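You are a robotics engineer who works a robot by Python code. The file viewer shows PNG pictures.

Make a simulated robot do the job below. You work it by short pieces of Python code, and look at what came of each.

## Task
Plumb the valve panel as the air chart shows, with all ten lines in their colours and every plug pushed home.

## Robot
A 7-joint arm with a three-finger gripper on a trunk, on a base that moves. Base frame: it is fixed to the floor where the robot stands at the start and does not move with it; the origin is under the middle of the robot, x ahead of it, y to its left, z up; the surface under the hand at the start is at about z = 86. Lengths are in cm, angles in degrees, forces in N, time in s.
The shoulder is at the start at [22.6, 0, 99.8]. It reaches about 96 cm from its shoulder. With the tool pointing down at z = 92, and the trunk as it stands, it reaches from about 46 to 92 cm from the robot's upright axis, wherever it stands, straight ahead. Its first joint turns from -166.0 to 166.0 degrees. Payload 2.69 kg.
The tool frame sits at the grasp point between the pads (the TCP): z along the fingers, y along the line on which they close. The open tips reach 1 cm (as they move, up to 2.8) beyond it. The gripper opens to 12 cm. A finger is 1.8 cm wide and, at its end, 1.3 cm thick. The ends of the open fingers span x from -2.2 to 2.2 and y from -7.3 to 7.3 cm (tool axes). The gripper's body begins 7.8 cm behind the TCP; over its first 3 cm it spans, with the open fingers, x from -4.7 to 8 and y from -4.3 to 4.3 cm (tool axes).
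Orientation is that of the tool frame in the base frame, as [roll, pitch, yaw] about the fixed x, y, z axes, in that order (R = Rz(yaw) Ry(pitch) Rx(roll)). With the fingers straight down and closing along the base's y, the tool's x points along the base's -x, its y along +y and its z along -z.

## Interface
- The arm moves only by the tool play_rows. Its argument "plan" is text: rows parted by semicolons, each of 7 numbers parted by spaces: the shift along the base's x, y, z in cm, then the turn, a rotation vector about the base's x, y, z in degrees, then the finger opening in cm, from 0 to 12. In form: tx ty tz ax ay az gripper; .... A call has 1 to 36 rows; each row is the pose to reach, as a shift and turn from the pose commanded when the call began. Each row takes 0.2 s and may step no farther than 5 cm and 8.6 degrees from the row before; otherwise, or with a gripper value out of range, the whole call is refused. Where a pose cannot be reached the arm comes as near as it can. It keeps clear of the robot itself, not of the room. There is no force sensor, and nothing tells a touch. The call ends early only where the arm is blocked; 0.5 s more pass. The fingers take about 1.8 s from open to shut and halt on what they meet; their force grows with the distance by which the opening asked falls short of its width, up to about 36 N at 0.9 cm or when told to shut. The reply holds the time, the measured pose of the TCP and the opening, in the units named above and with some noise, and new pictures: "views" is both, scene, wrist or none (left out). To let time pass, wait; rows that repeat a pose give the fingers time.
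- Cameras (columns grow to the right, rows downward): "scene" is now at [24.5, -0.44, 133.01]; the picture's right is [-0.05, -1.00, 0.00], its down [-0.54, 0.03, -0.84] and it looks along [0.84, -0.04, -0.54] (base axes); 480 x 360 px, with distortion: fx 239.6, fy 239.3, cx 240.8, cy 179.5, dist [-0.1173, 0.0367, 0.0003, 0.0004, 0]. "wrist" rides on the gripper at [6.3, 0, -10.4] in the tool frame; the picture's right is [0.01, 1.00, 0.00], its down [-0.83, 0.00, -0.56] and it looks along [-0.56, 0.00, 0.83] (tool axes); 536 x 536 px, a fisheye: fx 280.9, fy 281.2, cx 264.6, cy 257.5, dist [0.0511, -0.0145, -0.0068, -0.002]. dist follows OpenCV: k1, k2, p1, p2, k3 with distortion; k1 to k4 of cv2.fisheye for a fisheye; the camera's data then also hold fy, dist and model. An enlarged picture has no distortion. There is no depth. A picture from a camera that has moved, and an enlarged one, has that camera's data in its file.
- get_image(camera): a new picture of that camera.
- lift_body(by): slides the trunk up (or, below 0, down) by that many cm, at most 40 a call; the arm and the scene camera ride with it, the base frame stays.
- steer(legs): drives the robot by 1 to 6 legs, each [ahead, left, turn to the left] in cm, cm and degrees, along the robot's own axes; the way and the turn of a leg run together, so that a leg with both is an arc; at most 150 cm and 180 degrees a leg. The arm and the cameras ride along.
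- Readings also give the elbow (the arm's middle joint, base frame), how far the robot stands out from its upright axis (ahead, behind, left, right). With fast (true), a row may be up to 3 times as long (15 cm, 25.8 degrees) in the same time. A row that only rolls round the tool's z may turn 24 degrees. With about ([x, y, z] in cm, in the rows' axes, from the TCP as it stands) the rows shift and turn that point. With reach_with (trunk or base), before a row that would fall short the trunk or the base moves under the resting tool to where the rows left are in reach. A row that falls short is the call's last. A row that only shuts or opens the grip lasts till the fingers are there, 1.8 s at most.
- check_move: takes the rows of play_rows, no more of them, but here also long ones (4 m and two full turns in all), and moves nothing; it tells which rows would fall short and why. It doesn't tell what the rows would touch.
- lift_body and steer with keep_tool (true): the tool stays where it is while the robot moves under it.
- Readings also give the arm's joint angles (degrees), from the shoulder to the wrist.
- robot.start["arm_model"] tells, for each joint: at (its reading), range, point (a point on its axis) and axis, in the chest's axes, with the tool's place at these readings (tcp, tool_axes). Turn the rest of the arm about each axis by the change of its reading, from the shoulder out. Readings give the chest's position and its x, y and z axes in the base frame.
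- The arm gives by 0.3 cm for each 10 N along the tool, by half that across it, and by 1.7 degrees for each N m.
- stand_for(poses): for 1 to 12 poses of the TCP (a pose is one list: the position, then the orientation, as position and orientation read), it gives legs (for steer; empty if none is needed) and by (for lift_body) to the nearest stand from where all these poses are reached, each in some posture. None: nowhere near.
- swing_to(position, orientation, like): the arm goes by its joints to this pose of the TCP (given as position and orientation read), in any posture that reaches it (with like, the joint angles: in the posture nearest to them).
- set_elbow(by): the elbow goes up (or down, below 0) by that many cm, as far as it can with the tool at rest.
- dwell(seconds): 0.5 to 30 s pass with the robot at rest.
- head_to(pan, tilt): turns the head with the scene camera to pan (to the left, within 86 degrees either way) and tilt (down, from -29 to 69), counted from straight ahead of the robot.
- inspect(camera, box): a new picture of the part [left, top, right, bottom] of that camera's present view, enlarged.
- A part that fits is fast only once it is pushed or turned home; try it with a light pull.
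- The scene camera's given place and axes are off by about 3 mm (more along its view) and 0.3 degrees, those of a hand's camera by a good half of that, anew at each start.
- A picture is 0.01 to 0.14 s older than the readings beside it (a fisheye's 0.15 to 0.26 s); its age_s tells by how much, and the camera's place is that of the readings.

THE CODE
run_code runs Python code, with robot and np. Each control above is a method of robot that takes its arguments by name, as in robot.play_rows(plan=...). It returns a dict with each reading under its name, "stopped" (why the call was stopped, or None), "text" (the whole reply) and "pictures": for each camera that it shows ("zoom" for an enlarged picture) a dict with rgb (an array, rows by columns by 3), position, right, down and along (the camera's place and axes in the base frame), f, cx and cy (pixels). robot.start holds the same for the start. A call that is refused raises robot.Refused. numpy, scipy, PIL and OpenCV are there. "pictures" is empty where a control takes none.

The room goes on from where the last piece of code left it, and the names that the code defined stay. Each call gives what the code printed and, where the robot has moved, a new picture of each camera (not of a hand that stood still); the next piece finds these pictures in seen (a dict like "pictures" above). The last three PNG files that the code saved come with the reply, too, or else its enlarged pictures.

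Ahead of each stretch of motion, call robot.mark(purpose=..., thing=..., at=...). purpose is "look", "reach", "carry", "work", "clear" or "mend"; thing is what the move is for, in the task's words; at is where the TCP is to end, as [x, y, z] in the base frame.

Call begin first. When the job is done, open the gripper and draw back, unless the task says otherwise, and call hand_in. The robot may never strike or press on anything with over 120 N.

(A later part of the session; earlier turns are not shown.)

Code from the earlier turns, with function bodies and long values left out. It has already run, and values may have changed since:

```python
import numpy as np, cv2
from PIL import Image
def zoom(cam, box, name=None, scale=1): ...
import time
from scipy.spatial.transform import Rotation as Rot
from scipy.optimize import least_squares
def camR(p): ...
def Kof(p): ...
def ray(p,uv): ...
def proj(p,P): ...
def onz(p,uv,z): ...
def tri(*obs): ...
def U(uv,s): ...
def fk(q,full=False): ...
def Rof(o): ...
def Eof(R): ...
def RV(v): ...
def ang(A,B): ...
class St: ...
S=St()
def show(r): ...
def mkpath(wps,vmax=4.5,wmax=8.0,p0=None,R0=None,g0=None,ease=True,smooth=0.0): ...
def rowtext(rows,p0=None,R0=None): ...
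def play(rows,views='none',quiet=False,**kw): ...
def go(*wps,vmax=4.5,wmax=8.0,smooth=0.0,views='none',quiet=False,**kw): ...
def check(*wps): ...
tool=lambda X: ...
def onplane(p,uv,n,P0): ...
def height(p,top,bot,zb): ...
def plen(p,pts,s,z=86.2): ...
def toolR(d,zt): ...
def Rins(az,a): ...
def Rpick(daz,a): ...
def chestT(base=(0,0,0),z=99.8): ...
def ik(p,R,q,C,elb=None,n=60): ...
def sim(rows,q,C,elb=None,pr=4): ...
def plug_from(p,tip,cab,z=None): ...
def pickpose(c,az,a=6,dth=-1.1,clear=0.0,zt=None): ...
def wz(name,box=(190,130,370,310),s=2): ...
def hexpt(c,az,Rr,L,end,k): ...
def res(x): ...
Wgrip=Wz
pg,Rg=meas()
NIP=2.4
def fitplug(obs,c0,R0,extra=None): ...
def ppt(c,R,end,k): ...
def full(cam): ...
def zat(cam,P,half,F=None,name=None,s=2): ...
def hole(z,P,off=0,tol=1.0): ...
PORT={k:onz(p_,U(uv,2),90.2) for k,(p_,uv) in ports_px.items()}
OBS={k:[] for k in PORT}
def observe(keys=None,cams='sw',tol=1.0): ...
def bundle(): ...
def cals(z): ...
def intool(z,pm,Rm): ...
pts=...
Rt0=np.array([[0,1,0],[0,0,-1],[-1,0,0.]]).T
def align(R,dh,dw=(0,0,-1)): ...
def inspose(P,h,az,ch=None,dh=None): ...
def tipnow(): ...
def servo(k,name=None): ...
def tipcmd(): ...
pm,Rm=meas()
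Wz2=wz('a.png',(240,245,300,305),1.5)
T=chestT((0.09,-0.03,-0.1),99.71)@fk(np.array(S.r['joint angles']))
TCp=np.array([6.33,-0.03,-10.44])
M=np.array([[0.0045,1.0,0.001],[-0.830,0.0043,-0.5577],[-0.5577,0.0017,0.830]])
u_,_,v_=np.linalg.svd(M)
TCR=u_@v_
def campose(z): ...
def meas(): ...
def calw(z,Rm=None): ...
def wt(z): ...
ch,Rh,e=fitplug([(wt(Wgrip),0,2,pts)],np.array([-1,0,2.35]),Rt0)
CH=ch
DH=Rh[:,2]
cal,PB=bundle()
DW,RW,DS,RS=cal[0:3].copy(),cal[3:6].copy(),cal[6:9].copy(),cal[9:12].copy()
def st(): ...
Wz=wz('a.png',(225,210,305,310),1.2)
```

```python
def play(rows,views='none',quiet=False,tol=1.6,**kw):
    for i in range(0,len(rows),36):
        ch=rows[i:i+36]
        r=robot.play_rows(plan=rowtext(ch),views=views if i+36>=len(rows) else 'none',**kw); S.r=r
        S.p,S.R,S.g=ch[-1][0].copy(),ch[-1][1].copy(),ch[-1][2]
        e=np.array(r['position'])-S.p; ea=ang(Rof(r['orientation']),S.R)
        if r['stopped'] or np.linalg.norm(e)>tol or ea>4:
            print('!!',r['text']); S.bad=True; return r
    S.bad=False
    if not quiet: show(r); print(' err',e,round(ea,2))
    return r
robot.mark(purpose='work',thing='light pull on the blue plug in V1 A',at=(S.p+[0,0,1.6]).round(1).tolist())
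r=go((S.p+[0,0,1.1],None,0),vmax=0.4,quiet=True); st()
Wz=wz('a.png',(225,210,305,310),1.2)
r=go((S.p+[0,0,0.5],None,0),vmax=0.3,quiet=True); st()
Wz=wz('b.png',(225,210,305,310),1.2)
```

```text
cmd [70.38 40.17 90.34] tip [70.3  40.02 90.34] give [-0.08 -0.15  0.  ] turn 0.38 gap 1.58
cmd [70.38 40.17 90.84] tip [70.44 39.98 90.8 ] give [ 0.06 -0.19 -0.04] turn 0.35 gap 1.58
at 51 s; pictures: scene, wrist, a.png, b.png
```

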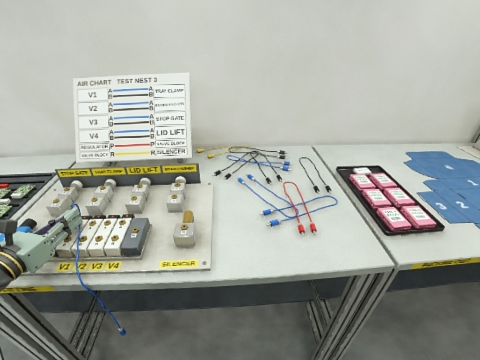

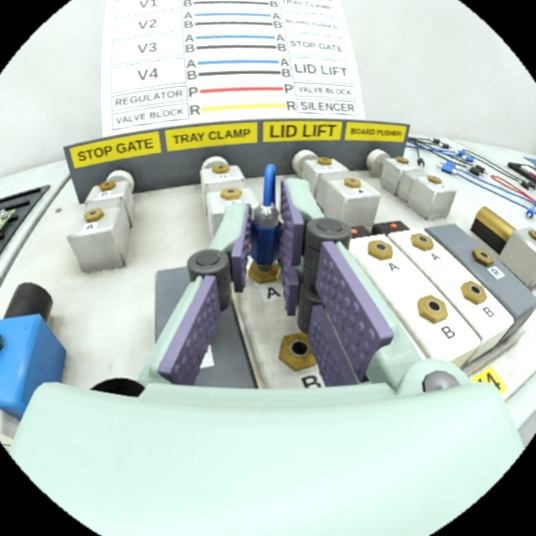

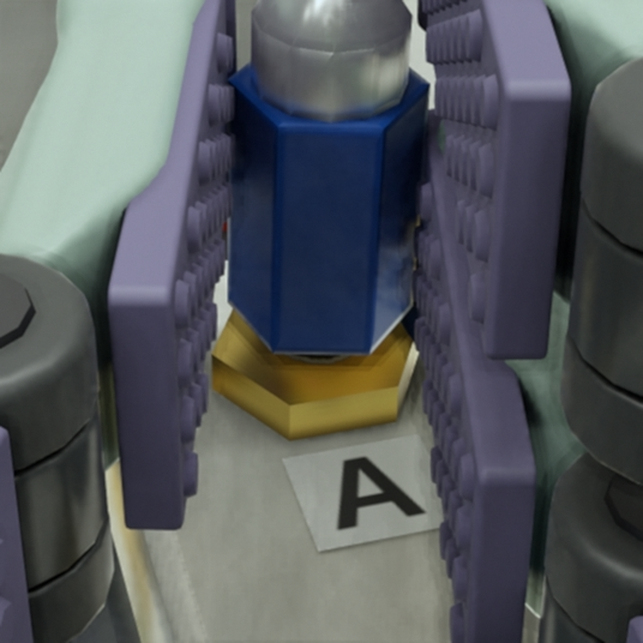

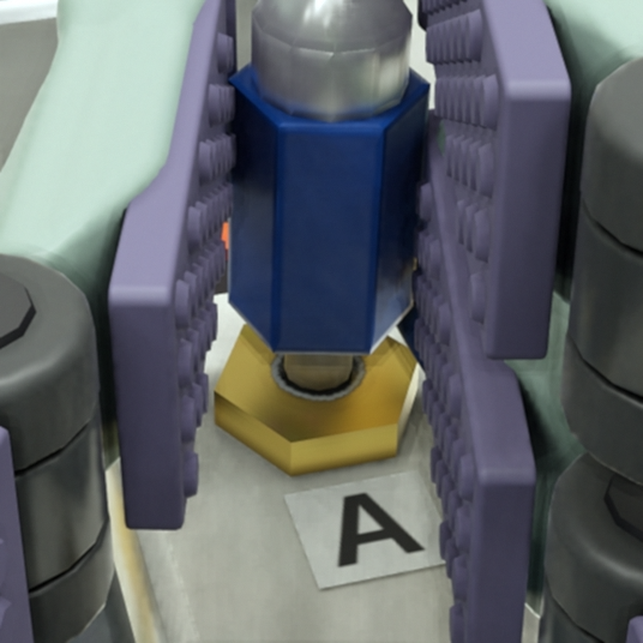

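```python
Cc=chestT((0.09,-0.03,-0.1),99.71)
def fkb(q):
    T=Cc@fk(np.array(q,float)); return T[:3,3],T[:3,:3]
for nm,q_ in [('hover',[-93.7,45.2,40.3,99.6,83.5,65.1,40.3]),('blocked .5',[-93.2,44.2,40.5,98.9,83.5,64.3,41.9]),('enter',[-93.7,44.2,40.5,99.0,83.5,65.0,41.8]),('1.1',[-93.7,42.4,40.4,98.8,82.9,64.4,44.0]),('now',S.r['joint angles'])]:
    p_,R_=fkb(q_); print(nm,q_,p_+R_@(CH+DH*NIP),Rot.from_matrix(R_@S.R.T).as_rotvec(degrees=True))
q=np.array([-93.7,42.4,40.4,98.8,82.9,64.4,44.0])
qc,e,E=ik(S.p+[0,0,-1.6],S.R,q,Cc); print(qc,q-qc)
T,pts_,axs=fk(q,True); tp=T[:3,3]+T[:3,:3]@CH
print('torque per N up (cm)',np.cross(axs,tp-pts_)[:,2])
print(S.r['text'])
```

```text
hover [-93.7, 45.2, 40.3, 99.6, 83.5, 65.1, 40.3] [70.28 39.88 91.97] [0.02 0.08 0.01]
blocked .5 [-93.2, 44.2, 40.5, 98.9, 83.5, 64.3, 41.9] [70.86 39.93 91.11] [-0.12 -0.55  0.11]
enter [-93.7, 44.2, 40.5, 99.0, 83.5, 65.0, 41.8] [70.41 40.09 90.93] [-0.03 -0.06  0.1 ]
1.1 [-93.7, 42.4, 40.4, 98.8, 82.9, 64.4, 44.0] [70.49 40.08 90.09] [-0.32 -1.44  0.16]
now [-93.7, 44.2, 40.6, 98.8, 83.5, 65.4, 41.7] [70.39 40.03 90.63] [-0.24  0.41 -0.15]
[-94.02  42.57  40.95  98.46  83.51  65.25  43.95] [ 0.32 -0.17 -0.55  0.34 -0.61 -0.85  0.05]
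torque per N up (cm) [  0.    36.98 -33.87  31.1  -16.38 -18.45  -0.03]
time: 50.7
position: [68.18, 40.63, 94.51]
orientation: [170.1, -85.2, -5.1]
finger_gap: 1.58
joint angles: [-93.7, 44.2, 40.6, 98.8, 83.5, 65.4, 41.7]
elbow: [23.14, 27.26, 75.88]
joints allow a turn about the tool's z of: [130.0, -300.0]
trunk travel left (down, up): [-57.5, 3.8]
robot x, y, heading: [0.09, -0.03, -0.1]
stands out: [71.3, 30.6, 52.7, 30.6]
chest position: [12.71, 0.01, 99.65]
chest axes: [[1.0, 0.0, -0.0001], [0.0, 1.0, 0.0], [0.0001, 0.0, 1.0]]
head pan, tilt: [-2.8, 32.9]
at 51 s; pictures: none, as the robot has not moved
```

```python
def tippose(t,R): return np.array(t,float)-R@(CH+DH*NIP),R,S.g
def st(): 
    pm,Rm=meas(); t=pm+Rm@(CH+DH*NIP); print('cmd',tipcmd(),'tip',t,'give',t-tipcmd(),'turn',S.R.T@Rot.from_matrix(Rm@S.R.T).as_rotvec(degrees=True),'gap',S.r['finger_gap'],'chest',S.r['chest axes'][2][:2],S.r['chest position'][2])
R0i=S.R.copy(); R2=R0i@RV([0,-2,0]); print(R2[:,2],R0i[:,2])
robot.mark(purpose='work',thing='blue plug into V1 A',at=(S.p+[0,0,-0.9]).round(1).tolist())
r=go(tippose([70.38,40.17,90.1],R2),vmax=0.3,quiet=True); st()
Wz=wz('a.png',(225,210,305,310),1.2)
r=go(tippose([70.38,40.17,89.6],R2),vmax=0.25,quiet=True); st()
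Wz=wz('b.png',(225,210,305,310),1.2)
```

```text
[ 0.96 -0.26 -0.11] [ 0.96 -0.26 -0.08]
cmd [70.38 40.17 90.1 ] tip [70.35 40.09 90.6 ] give [-0.03 -0.08  0.5 ] turn [-0.06  0.51 -0.11] gap 1.58 chest [-0.0006, -0.0005] 99.66
cmd [70.38 40.17 89.6 ] tip [70.4  40.06 90.44] give [ 0.02 -0.11  0.84] turn [-0.09  1.1  -0.01] gap 1.58 chest [-0.0011, -0.0008] 99.77
at 53 s; pictures: scene, wrist, a.png, b.png
```

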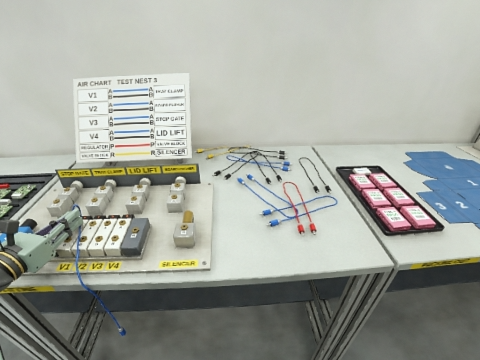

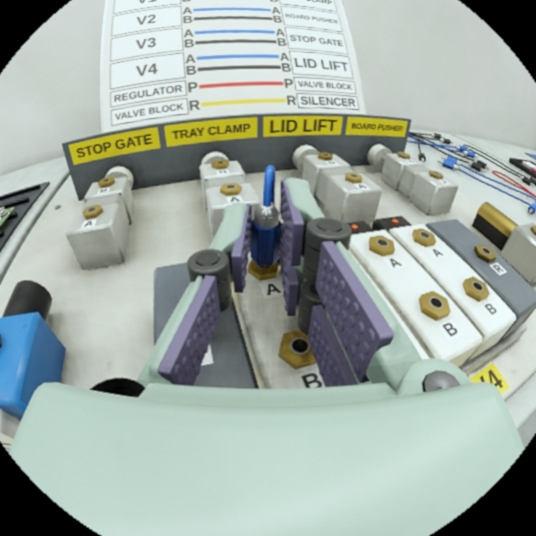

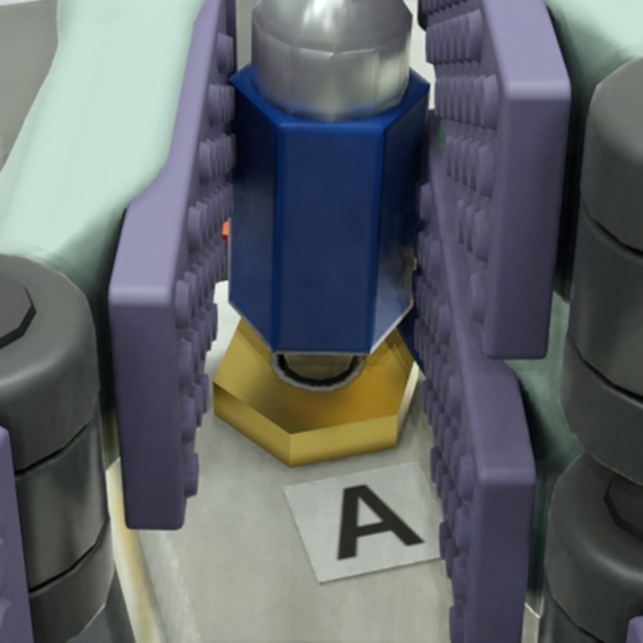

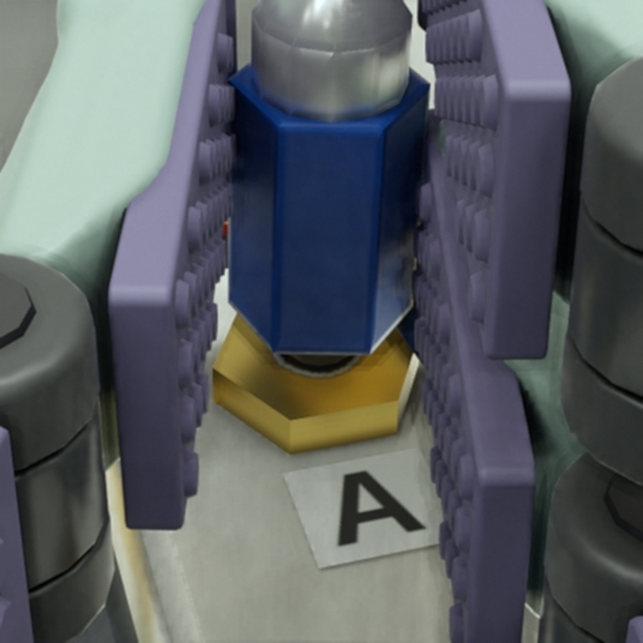

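```python
for zc in (89.1,88.8):
    r=go(tippose([70.38,40.15,zc],R2),vmax=0.25,quiet=True,tol=2.2); st()
    if tipnow()[2]<90.1: break
Wz=wz('a.png',(225,210,305,310),1.2)
```

```text
cmd [70.38 40.15 89.1 ] tip [70.45 40.04 90.13] give [ 0.07 -0.11  1.03] turn [-0.08  1.4  -0.05] gap 1.58 chest [-0.0012, -0.0008] 99.75
cmd [70.38 40.15 88.8 ] tip [70.38 39.96 90.  ] give [ 0.   -0.19  1.2 ] turn [ 0.23  1.71 -0.11] gap 1.58 chest [-0.0016, -0.0011] 99.77
at 55 s; pictures: scene, wrist, a.png
```

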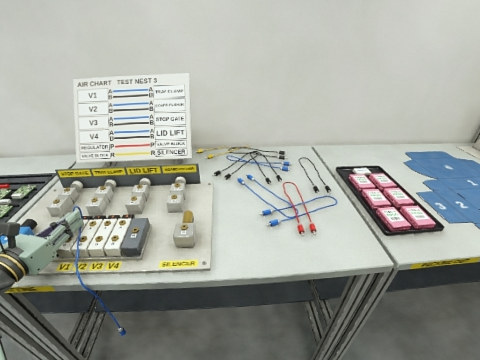

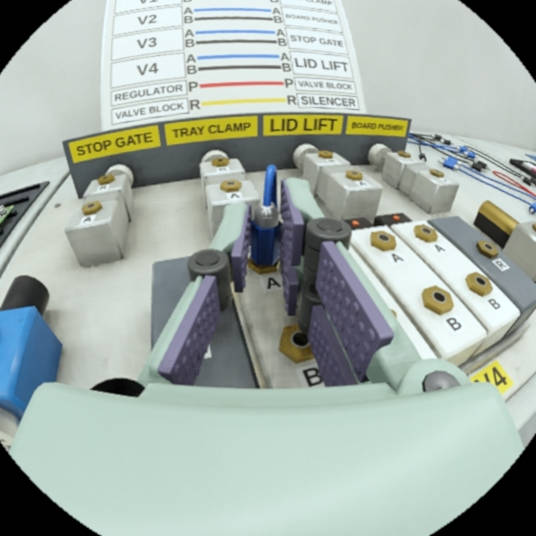

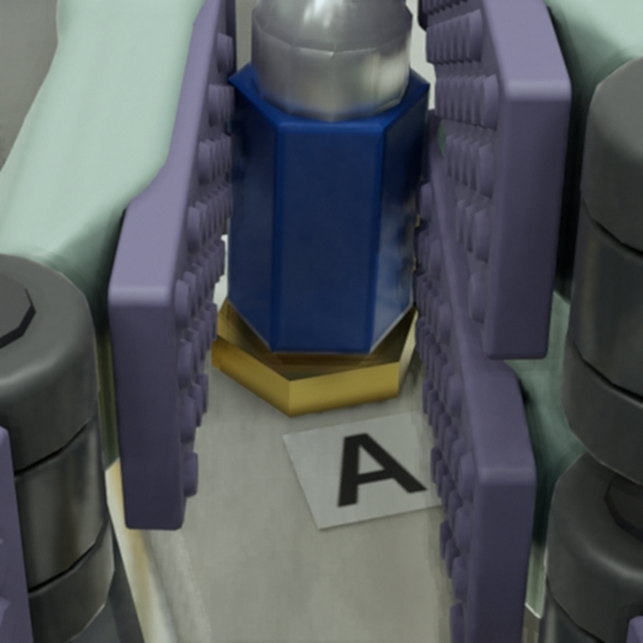

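```python
robot.mark(purpose='work',thing='light pull on the blue plug in V1 A',at=(S.p+[0,0,1.6]).round(1).tolist())
r=go(tippose([70.38,40.15,90.45],R2),vmax=0.5,quiet=True,tol=2.2); st()
Wz=wz('a.png',(225,210,305,310),1.2)
```

```text
cmd [70.38 40.15 90.45] tip [70.42 40.09 90.03] give [ 0.04 -0.06 -0.42] turn [-0.08 -0.6  -0.38] gap 1.58 chest [0.0005, 0.0003] 99.72
at 56 s; pictures: scene, wrist, a.png
```

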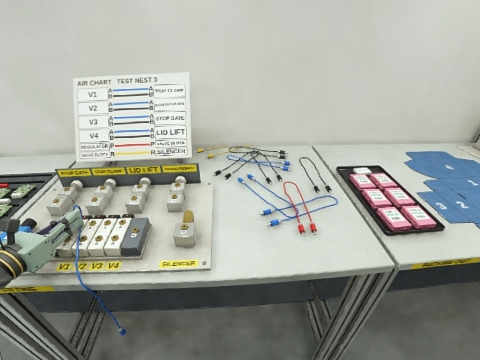

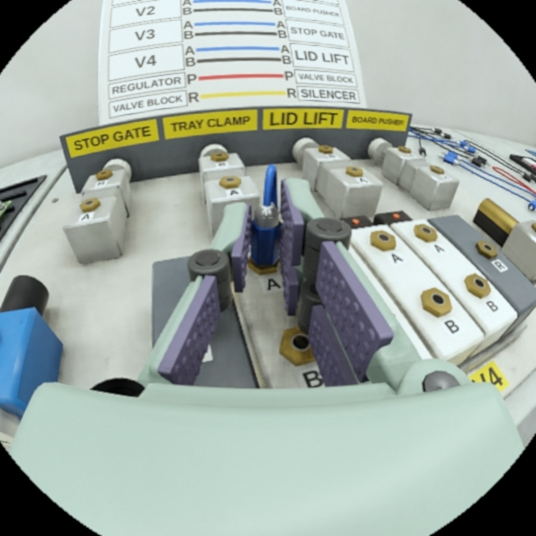

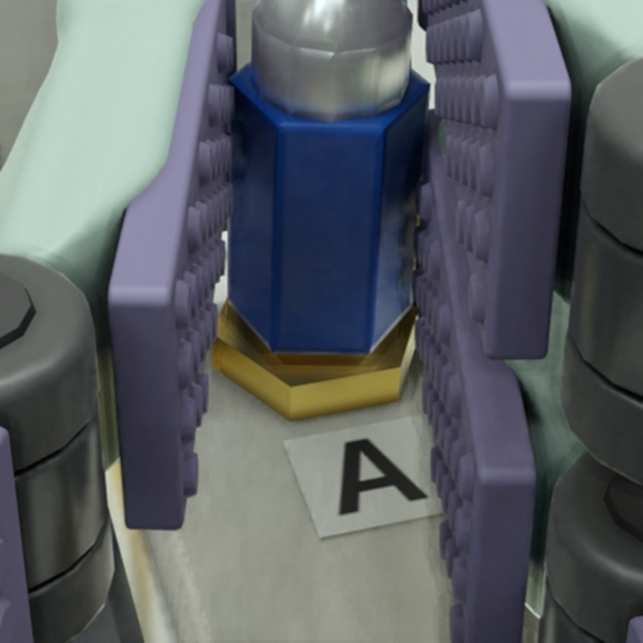

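```python
Sz=zoom('scene',[60,265,180,355],'a.png',2); zs=cals(Sz)
print(onz(zs,U([(100,175),(500,150),(900,130)],2),86.0))
```

```text
[[55.73 37.26 86.  ]
 [55.9  25.3  86.  ]
 [55.9  12.98 86.  ]]
at 56 s; pictures: a.png
```

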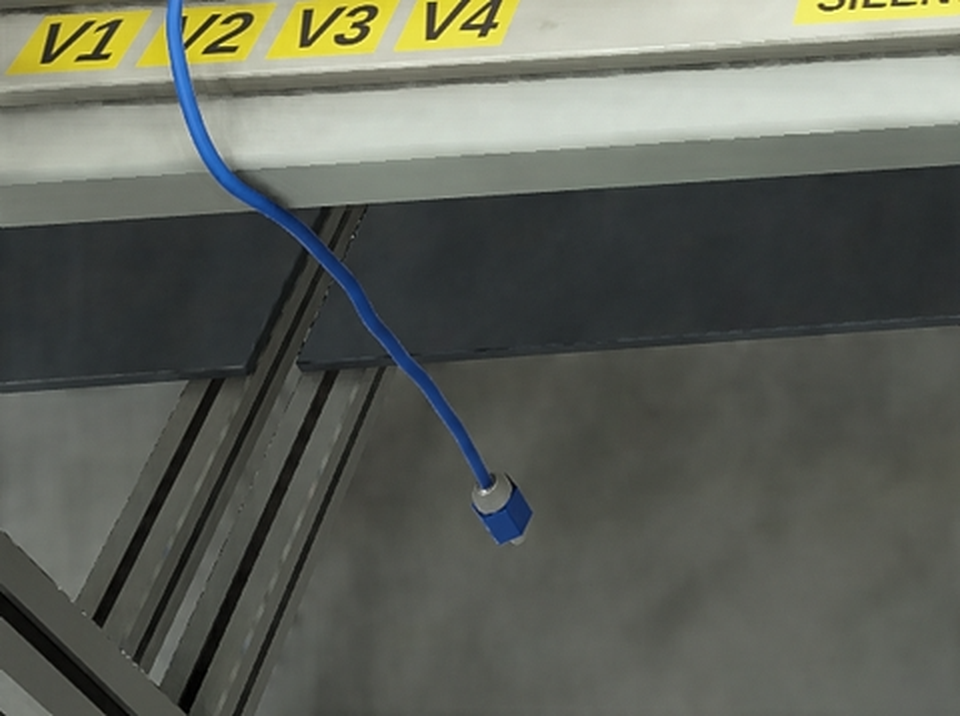

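```python
for uv in [(225,175),(300,235),(400,355),(487,487),(506,516),(517,540)]:
    print(uv,onplane(zs,U(uv,2),np.array([1.,0,0]),np.array([55.4,0,0])))
Hp=onplane(zs,U((506,516),2),np.array([1.,0,0]),np.array([55.4,0,0]))
def hangpose(c,az,a,d=(0,0,-1),ch=(-1.15,0,2.15)):
    R=align(Rins(az,a),np.array([-np.cos(np.radians(a)),0,np.sin(np.radians(a))]),d)
    return np.array(c)-R@np.array(ch),R
ph,Rh_=hangpose(Hp,0,38); print(ph)
pre=ph-Rh_[:,2]*6
p0=tippose([70.38,40.15,90.05],R2)[0]; back=p0-R2[:,2]*7+[0,0,1]
wps=[(back,R2,3.5),((50,42,92),Rins(-10,15),4),((46,36,76),Rins(-5,32),4),(pre,Rh_,4)]
check(*wps,(ph,Rh_,4))
sim(mkpath(wps+[(ph,Rh_,4)]),np.array(S.r['joint angles']),Cc,None,3)
```

```text
(225, 175) [55.4  33.29 86.18]
(300, 235) [55.4  32.24 82.8 ]
(400, 355) [55.4  31.51 75.36]
(487, 487) [55.4  31.38 65.79]
(506, 516) [55.4  31.35 63.44]
(517, 540) [55.4  31.5  61.45]
[54.41 31.35 65.67]
every row is in reach
   0 [67. 41. 95.] [-95.  45.  40.  99.  84.  68.  41.] 0.0 [22. 27. 76.]
   3 [54. 42. 93.] [-110.   41.   39.  109.   82.   80.   38.] 0.0 [16. 25. 74.]
   6 [48. 39. 84.] [-123.   29.   45.  119.   93.   92.   39.] 0.0 [14. 18. 69.]
   9 [48. 34. 73.] [-133.    8.   56.  129.  117.  103.   46.] 0.0 [20.  7. 64.]
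   12 [54. 31. 66.] [-132.   -6.   62.  126.  136.   98.   55.] 0.0 [26.  1. 64.]
at 56 s; pictures: scene, wrist
```

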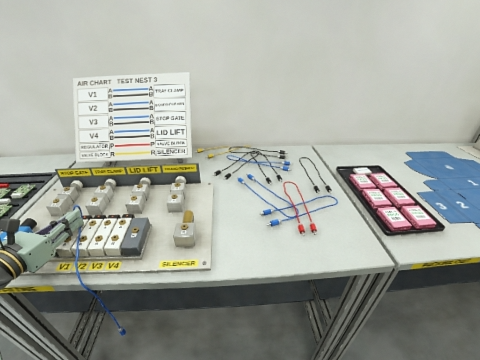

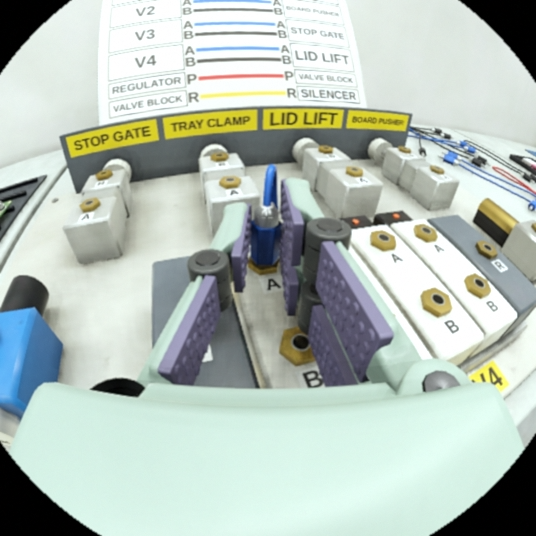

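```python
robot.mark(purpose='clear',thing='blue plug in V1 A',at=back.round(1).tolist())
r=go((p0,R2,0),quiet=True); r=go((None,None,2.6),quiet=True)
ph,Rh_=hangpose(Hp,0,40,ch=(-1.2,0,2.35)); pre=ph-Rh_[:,2]*4.5
robot.mark(purpose='reach',thing='blue line, hanging plug',at=ph.round(1).tolist())
r=go((back,R2,3.0),((50,42,93),Rins(-10,14),3.5),((46,36,78),Rins(-5,32),3.5),(pre,Rh_,3.5),smooth=0.8)
Wz=wz('a.png',(190,130,340,280)); Sz=zat('scene',PORT['V2A'],50,None,'b.png',1.5)
```

```text
t 59.9 pos [50.78, 31.64, 68.89] ori [-179.8, -49.9, 0.1] gap 3.52 
 q [-121.1, -1.1, 48.6, 130.4, 132.3, 103.7, 49.4] elb [24.21, 2.79, 63.8] base [0.09, -0.03, -0.1] chest [12.64, -0.03, 99.83] stop None
 err [-0.14  0.29  0.12] 0.3
at 60 s; pictures: scene, wrist, a.png, b.png
```

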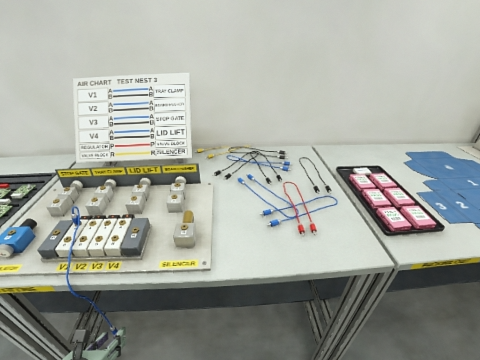

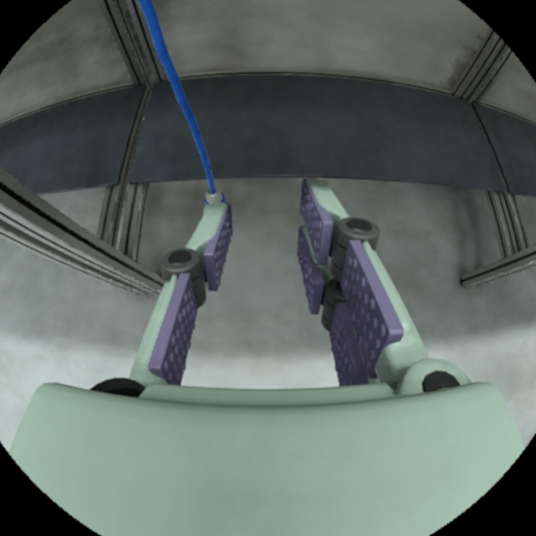

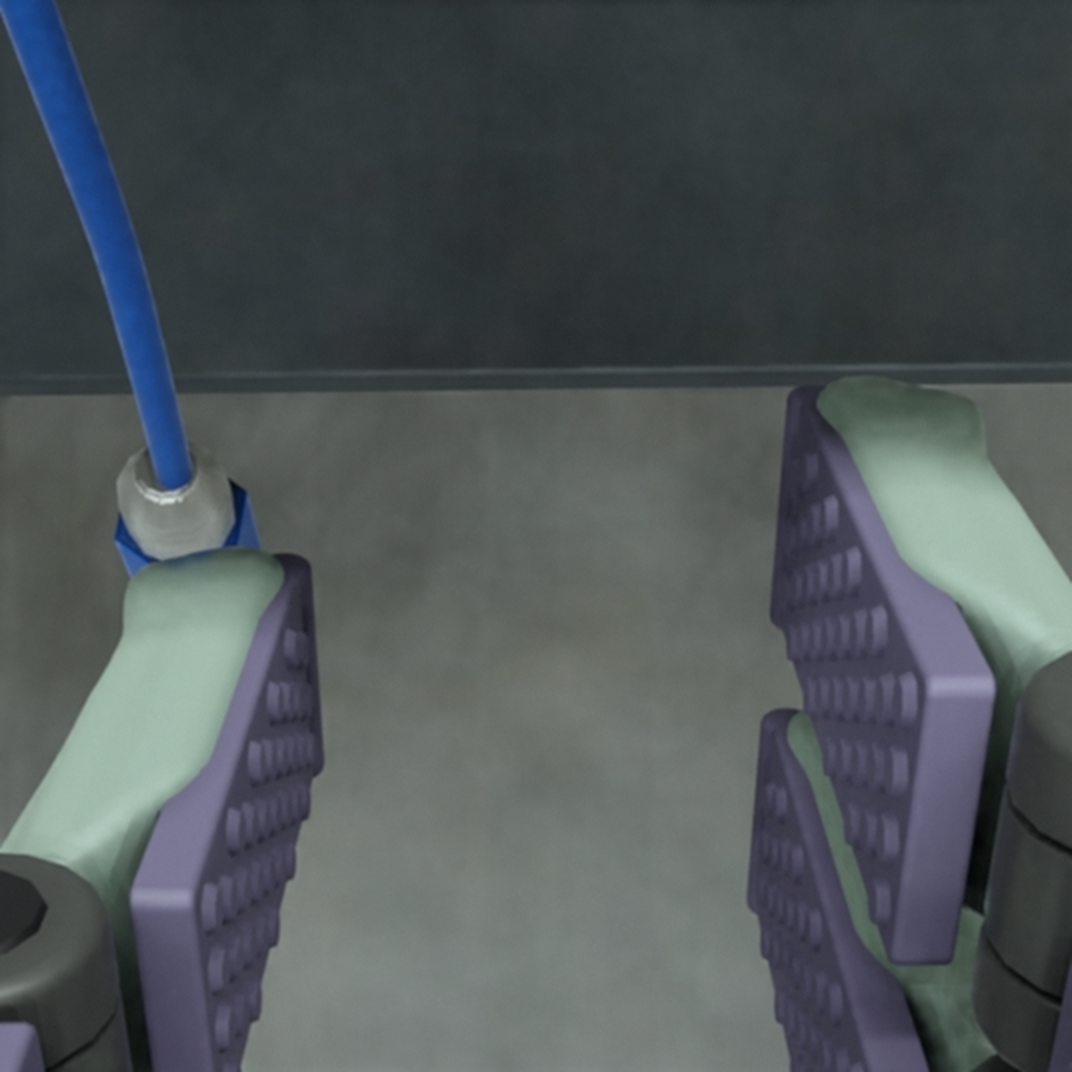

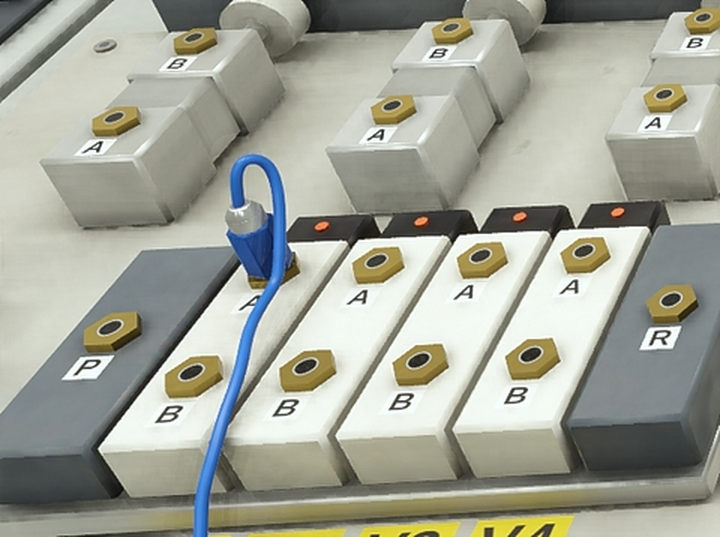

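```python
def strip(cam,box,n=6,dt=0.12,name='a.png',w=320):
    ims=[]; out=[]
    for i in range(n):
        z=zoom(cam,box); out.append(z); h=int(w*z['rgb'].shape[0]/z['rgb'].shape[1]); ims.append(np.array(Image.fromarray(z['rgb']).resize((w,h),Image.LANCZOS))); time.sleep(dt)
    k=(n+2)//3; ims+= [ims[0]*0]*(3*k-n)
    Image.fromarray(np.vstack([np.hstack(ims[3*i:3*i+3]) for i in range(k)])).save(name); return out
t0=time.time(); zz=strip('wrist',(180,160,270,250)); print(time.time()-t0)
Sz=zoom('scene',[75,300,155,360],'b.png',2)
```

```text
5.217416763305664
at 60 s; pictures: a.png, b.png
```

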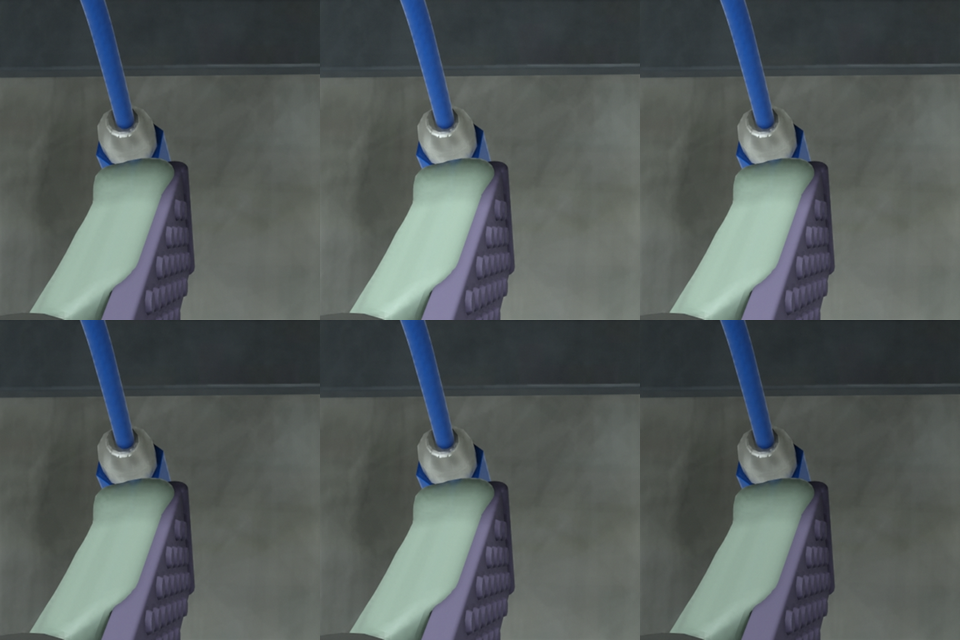

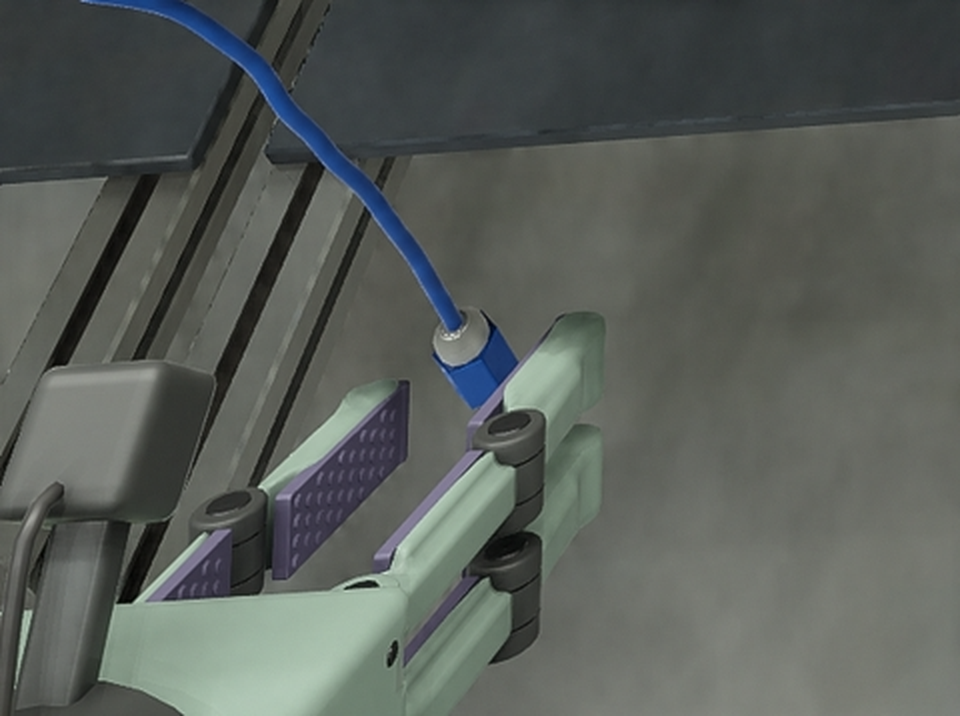

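```python
def axis2(a,b):
    n=[np.cross(ray(p_,u1),ray(p_,u2)) for p_,u1,u2 in (a,b)]; n=[v/np.linalg.norm(v) for v in n]
    d=np.cross(*n); s=np.linalg.norm(d); d/=s; return (d if d[2]<0 else -d),s
zw=calw(Wz); zs=cals(Sz)
J,e=tri((zw,U((172,474),2)),(zs,U((453,323),2))); print(J,e)
print(axis2((zw,U((155,395),2),U((172,474),2)),(zs,U((428,278),2),U((453,323),2))))
def drawplug(z,c,d,name=None,s=2,roll=0,im=None,col=(255,0,0)):
    im=np.ascontiguousarray(np.array(Image.fromarray(z['rgb']).resize((int(z['rgb'].shape[1]*s),int(z['rgb'].shape[0]*s)),Image.LANCZOS))) if im is None else im
    d=np.array(d,float); a=np.cross(d,[0.3,0.5,0.8]); a/=np.linalg.norm(a); b=np.cross(d,a); t=np.linspace(0,2*np.pi,25)
    for h,r_ in [(-2.15,0.33),(-1.6,0.62),(-1.1,0.8),(1.1,0.8),(2.25,0.3)]:
        P=np.array(c)+d*h+r_*(np.outer(np.cos(t),a)+np.outer(np.sin(t),b)); uv=(proj(z,P)+0.5)*s-0.5
        cv2.polylines(im,[np.round(uv*16).astype(np.int32)],True,col,1,cv2.LINE_AA,4)
    if name: Image.fromarray(im).save(name)
    return im
d=np.array([0,0,-1.]); c=J+d*2.15
drawplug(zs,c,d,'a.png'); print(c)
```

```text
[57.48 35.76 61.74] [0.11, 0.11]
(array([ 0.04,  0.09, -1.  ]), np.float64(0.5060302824087664))
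[57.48 35.76 59.59]
at 60 s; pictures: a.png
```

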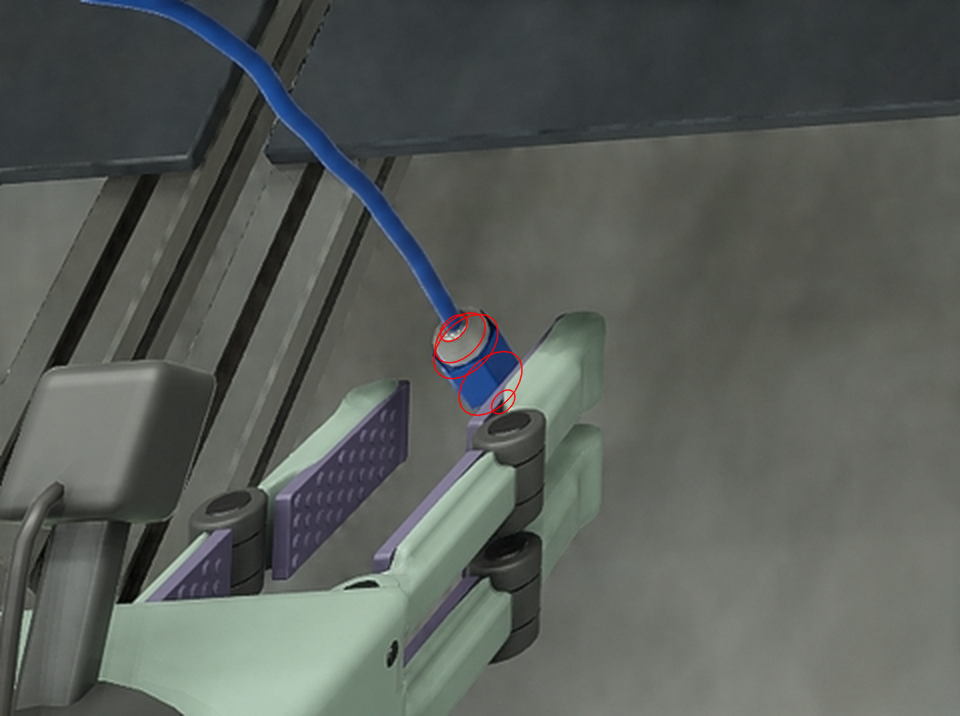

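```python
CHH=np.array([-1.2,0,2.35])
ph,Rh_=hangpose(c,0,40,d=np.array([0.02,0.04,-1])/np.linalg.norm([0.02,0.04,1]),ch=CHH); pre=ph-Rh_[:,2]*2.0
robot.mark(purpose='reach',thing='blue line, hanging plug',at=ph.round(1).tolist())
r=go((ph-Rh_[:,2]*5,Rh_,3.2),(pre,Rh_,3.2),vmax=2.5,smooth=0.5)
Wz=wz('a.png',(205,165,325,285)); Sz=zat('scene',c,40,None,'b.png',2)
```

```text
t 61.8 pos [54.62, 35.77, 63.4] ori [-176.5, -51.1, -2.9] gap 3.2 
 q [-117.1, 2.2, 49.5, 117.2, 133.2, 90.6, 55.5] elb [23.3, 4.28, 63.75] base [0.09, -0.03, -0.1] chest [12.64, -0.03, 99.83] stop None
 err [-0.22  0.16  0.15] 0.22
at 62 s; pictures: scene, wrist, a.png, b.png
```

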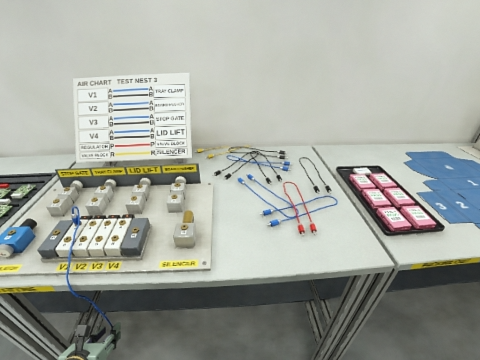

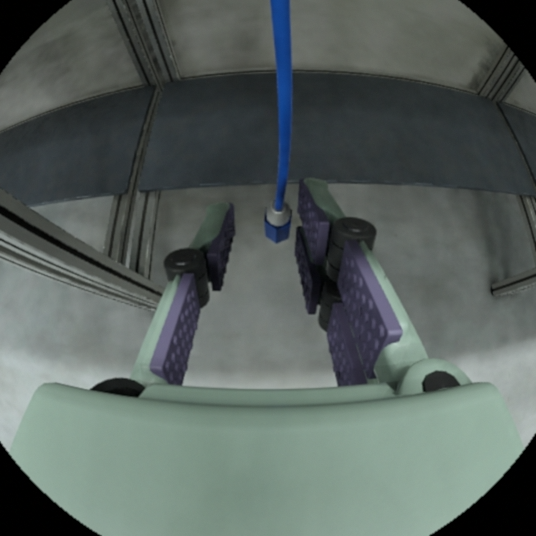

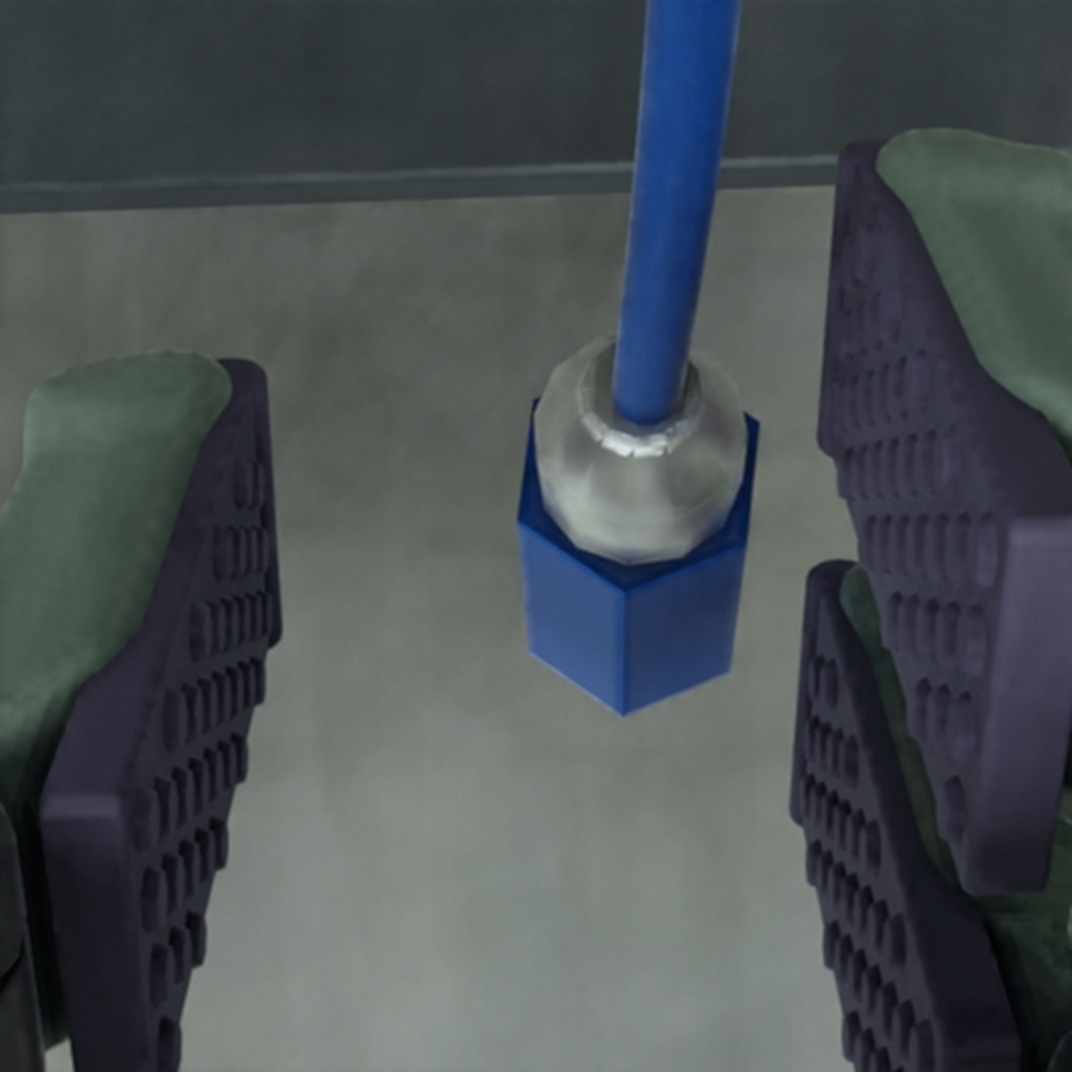

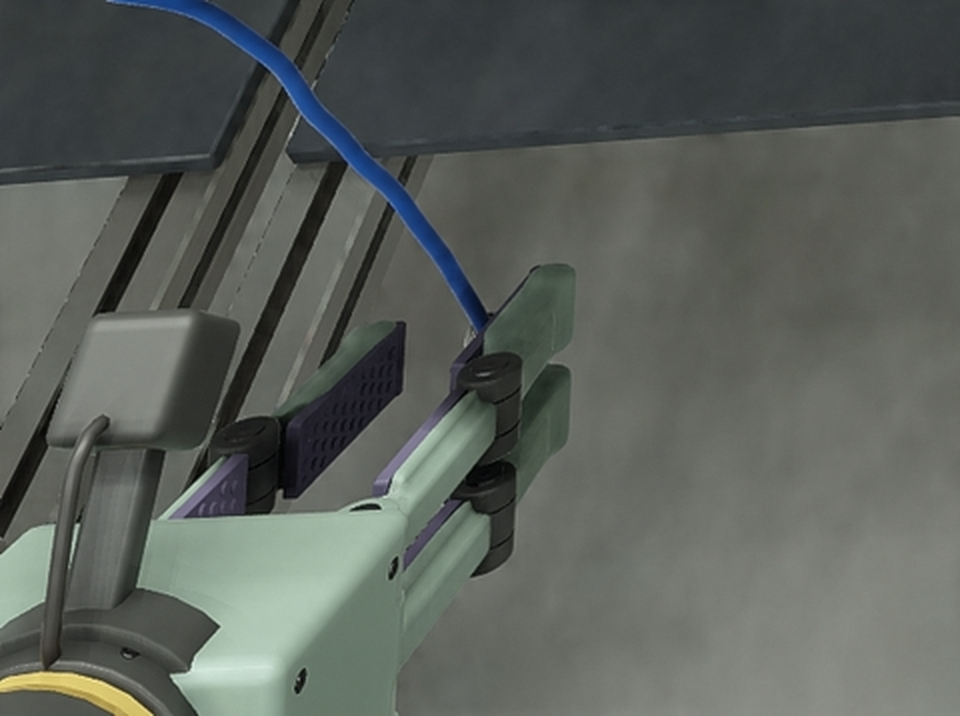

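```python
def pnp(z,L,s=2,c0=None,d0=None,extra=None):
    """z: calibrated picture; L: (end,k,uv), k from picture left over the near side"""
    uvm=np.mean([u for _,_,u in L],axis=0); v=ray(z,U(uvm,s)); c0=z['position']+v*15 if c0 is None else c0
    best=None
    for roll in (-30,0,30):
        d=np.array(d0,float); y=-v-d*(d@-v); y/=np.linalg.norm(y); R0=np.array([np.cross(y,d),y,d]).T@RV([0,0,roll])
        def res(x):
            c=x[:3]; R=RV(x[3:6])@R0; r=[]
            for e,k,uv in L: r+=list(proj(z,ppt(c,R,e,k) if k is not None else c+R[:,2]*e)-U(uv,s))
            if extra: r+=list(extra(c,R))
            return np.r_[r,x[3:6]/100]
        o=least_squares(res,np.r_[c0,0,0,0])
        if best is None or o.cost<best[0]: best=(o.cost,o.x[:3],RV(o.x[3:6])@R0,np.abs(o.fun).max(),np.sqrt(np.diag(np.linalg.inv(o.jac.T@o.jac))))
    print('fit',best[1],'axis',np.round(best[2][:,2],3).tolist(),'res',round(best[3],1),'sd',best[4]); return best[1],best[2][:,2]
c,d=pnp(calw(Wz),[(-1,-1,(535,399)),(-1,0,(518,519)),(-1,1,(625,589)),(-1,2,(746,541)),(-1,3,(759,421)),(1,0,(529,652)),(1,1,(624,716)),(1,2,(730,672)),(-2.15,None,(646,392))],d0=(0,0,-1))
pm,Rm=meas(); print(Rm.T@(c-pm),Rm.T@d, pm-S.p)
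```

```text
fit [57.01 35.27 60.2 ] axis [-0.001, 0.009, -1.0] res 1.5 sd [0.03 0.01 0.08 0.23 0.3  0.4 ]
[-0.95  0.67  3.82] [-0.78  0.03  0.63] [-0.22  0.21  0.1 ]
at 62 s; pictures: none, as the robot has not moved
```

```python
def relto(p,R):
    """commanded pose that brings the measured pose to (p,R)"""
    pm,Rm=meas(); return S.p+(p-pm),R
ph,Rh_=hangpose(c,0,40,d=d,ch=CHH); p_,R_=relto(ph,Rh_)
r=go((p_,R_,2.6),vmax=1.0,quiet=True); r=go((None,None,0))
Wz=wz('a.png',(215,190,315,290))
```

```text
t 64.1 pos [56.23, 35.11, 62.62] ori [-179.1, -49.9, -0.7] gap 1.4 
 q [-115.0, 3.2, 50.5, 115.9, 134.3, 89.6, 52.5] elb [23.33, 5.13, 64.21] base [0.09, -0.03, -0.1] chest [12.64, -0.03, 99.83] stop None
 err [0.02 0.07 0.1 ] 0.08
at 64 s; pictures: scene, wrist, a.png
```

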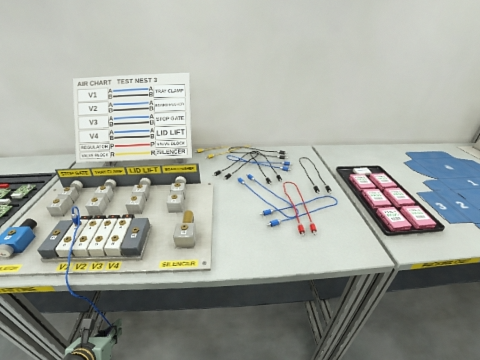

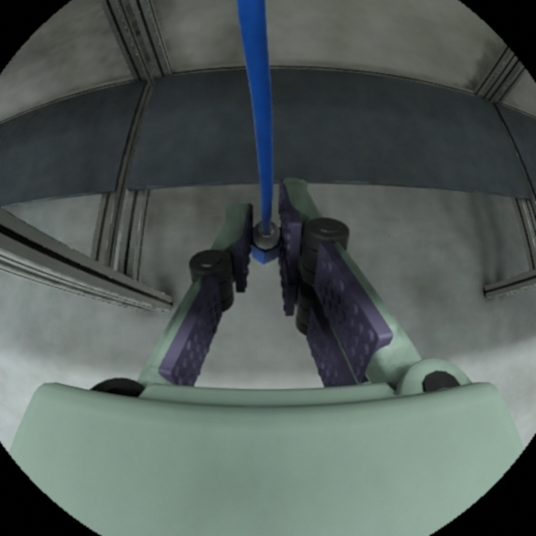

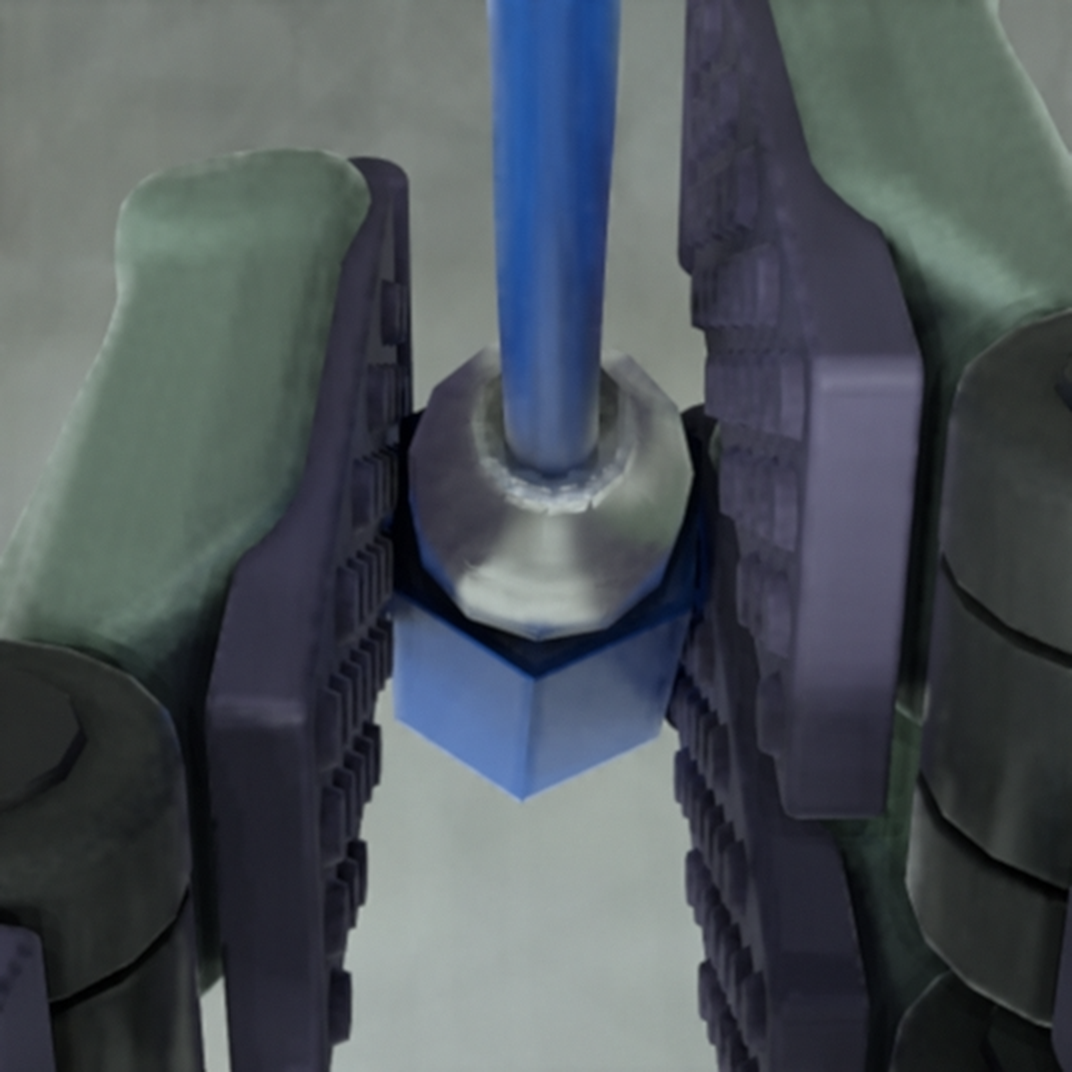

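```python
def inhand(z,L,a,s=2):
    c,d=pnp(wt(z),L,s,c0=np.array([-1.2,0,2.35]),d0=(-np.cos(np.radians(a)),0,np.sin(np.radians(a))))
    print('a',np.degrees(np.arctan2(d[2],-d[0])).round(1),'finger corner along plug',((np.array([-2.2,0,2.72])-c)@d).round(2),'tip',c+d*NIP); return c,d
CH,DH=inhand(Wz,[(-1,0,(392,590)),(-1,1,(531,675)),(-1,2,(693,600)),(1,0,(395,716)),(1,1,(522,799)),(1,2,(660,735)),(-2.15,None,(552,436))],40)
p,R=inspose(PORT['TC_A'],2.0,0)
wps=[((49,36,70),None,0),((47,38,88),None,0),((52,42,104),R,0),((68,47,116),R,0),((82,48,110),R,0),(p+[0,2,4],R,0),(p,R,0)]
check(*wps)
sim(mkpath(wps),np.array(S.r['joint angles']),Cc,None,3)
```

```text
fit [-1.39 -0.    2.34] axis [-0.764, -0.027, 0.644] res 2.3 sd [0.05 0.01 0.07 0.36 0.23 0.25]
a 40.1 finger corner along plug 0.86 tip [-3.22 -0.07  3.89]
every row is in reach
   0 [55. 35. 64.] [-116.    3.   50.  118.  133.   92.   52.] 0.0 [23.  5. 64.]
   3 [49. 36. 74.] [-118.   15.   44.  127.  120.  103.   39.] 0.0 [19. 12. 66.]
   6 [47. 38. 88.] [-113.   37.   36.  127.  104.  106.   20.] 0.0 [15. 23. 73.]
   9 [ 51.  41. 100.] [-103.   59.   30.  114.   95.  104.    9.] 0.0 [17. 32. 84.]
   12 [ 59.  44. 109.] [-92.  76.  30.  95.  96. 101.   7.] 0.0 [23. 36. 94.]
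   15 [ 69.  47. 115.] [-79.  91.  32.  69. 100.  95.  14.] 0.0 [ 31.  35. 103.]
   18 [ 81.  48. 110.] [-66.  93.  38.  50. 105.  84.  21.] 0.0 [ 39.  32. 104.]
   21 [ 80.  41. 100.] [-74.  74.  43.  82. 110.  82.   7.] 0.0 [35. 33. 92.]
   22 [80. 40. 98.] [-75.  72.  44.  84. 111.  82.   6.] 0.0 [34. 33. 91.]
at 64 s; pictures: scene, wrist
```

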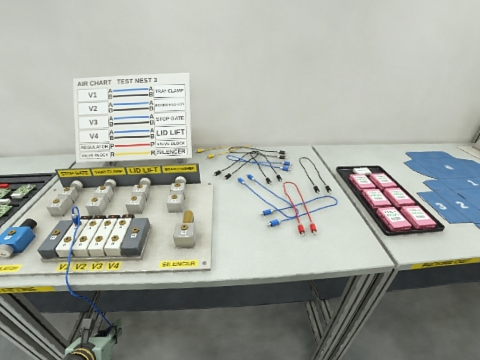

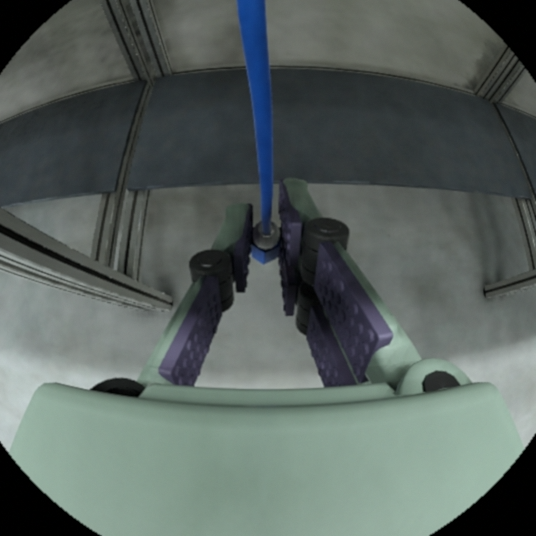

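```python
wps=[((49,36,70),None,0),((47,38,88),None,0),((52,42,104),R,0),((68,47,118),R,0),((85,48,117),R,0),((84,46,104),R,0),(p+[0.5,1.5,2],R,0),(p,R,0)]
robot.mark(purpose='carry',thing='blue line, second plug to tray clamp A',at=(p-[0,0,3.3]).round(1).tolist())
r=go(*wps,smooth=1.2,vmax=4)
Wz=wz('a.png',(205,190,325,310)); Sz=zoom('scene',[30,150,190,270],'b.png',2)
```

```text
t 70.4 pos [79.68, 40.58, 98.22] ori [177.4, -49.9, 2.2] gap 1.4 
 q [-78.1, 75.2, 49.8, 84.3, 106.7, 77.1, 4.5] elb [32.44, 34.0, 92.93] base [0.09, -0.03, -0.1] chest [12.54, 0.06, 99.96] stop None
 err [-0.09  0.15 -0.  ] 0.25
at 70 s; pictures: scene, wrist, a.png, b.png
```

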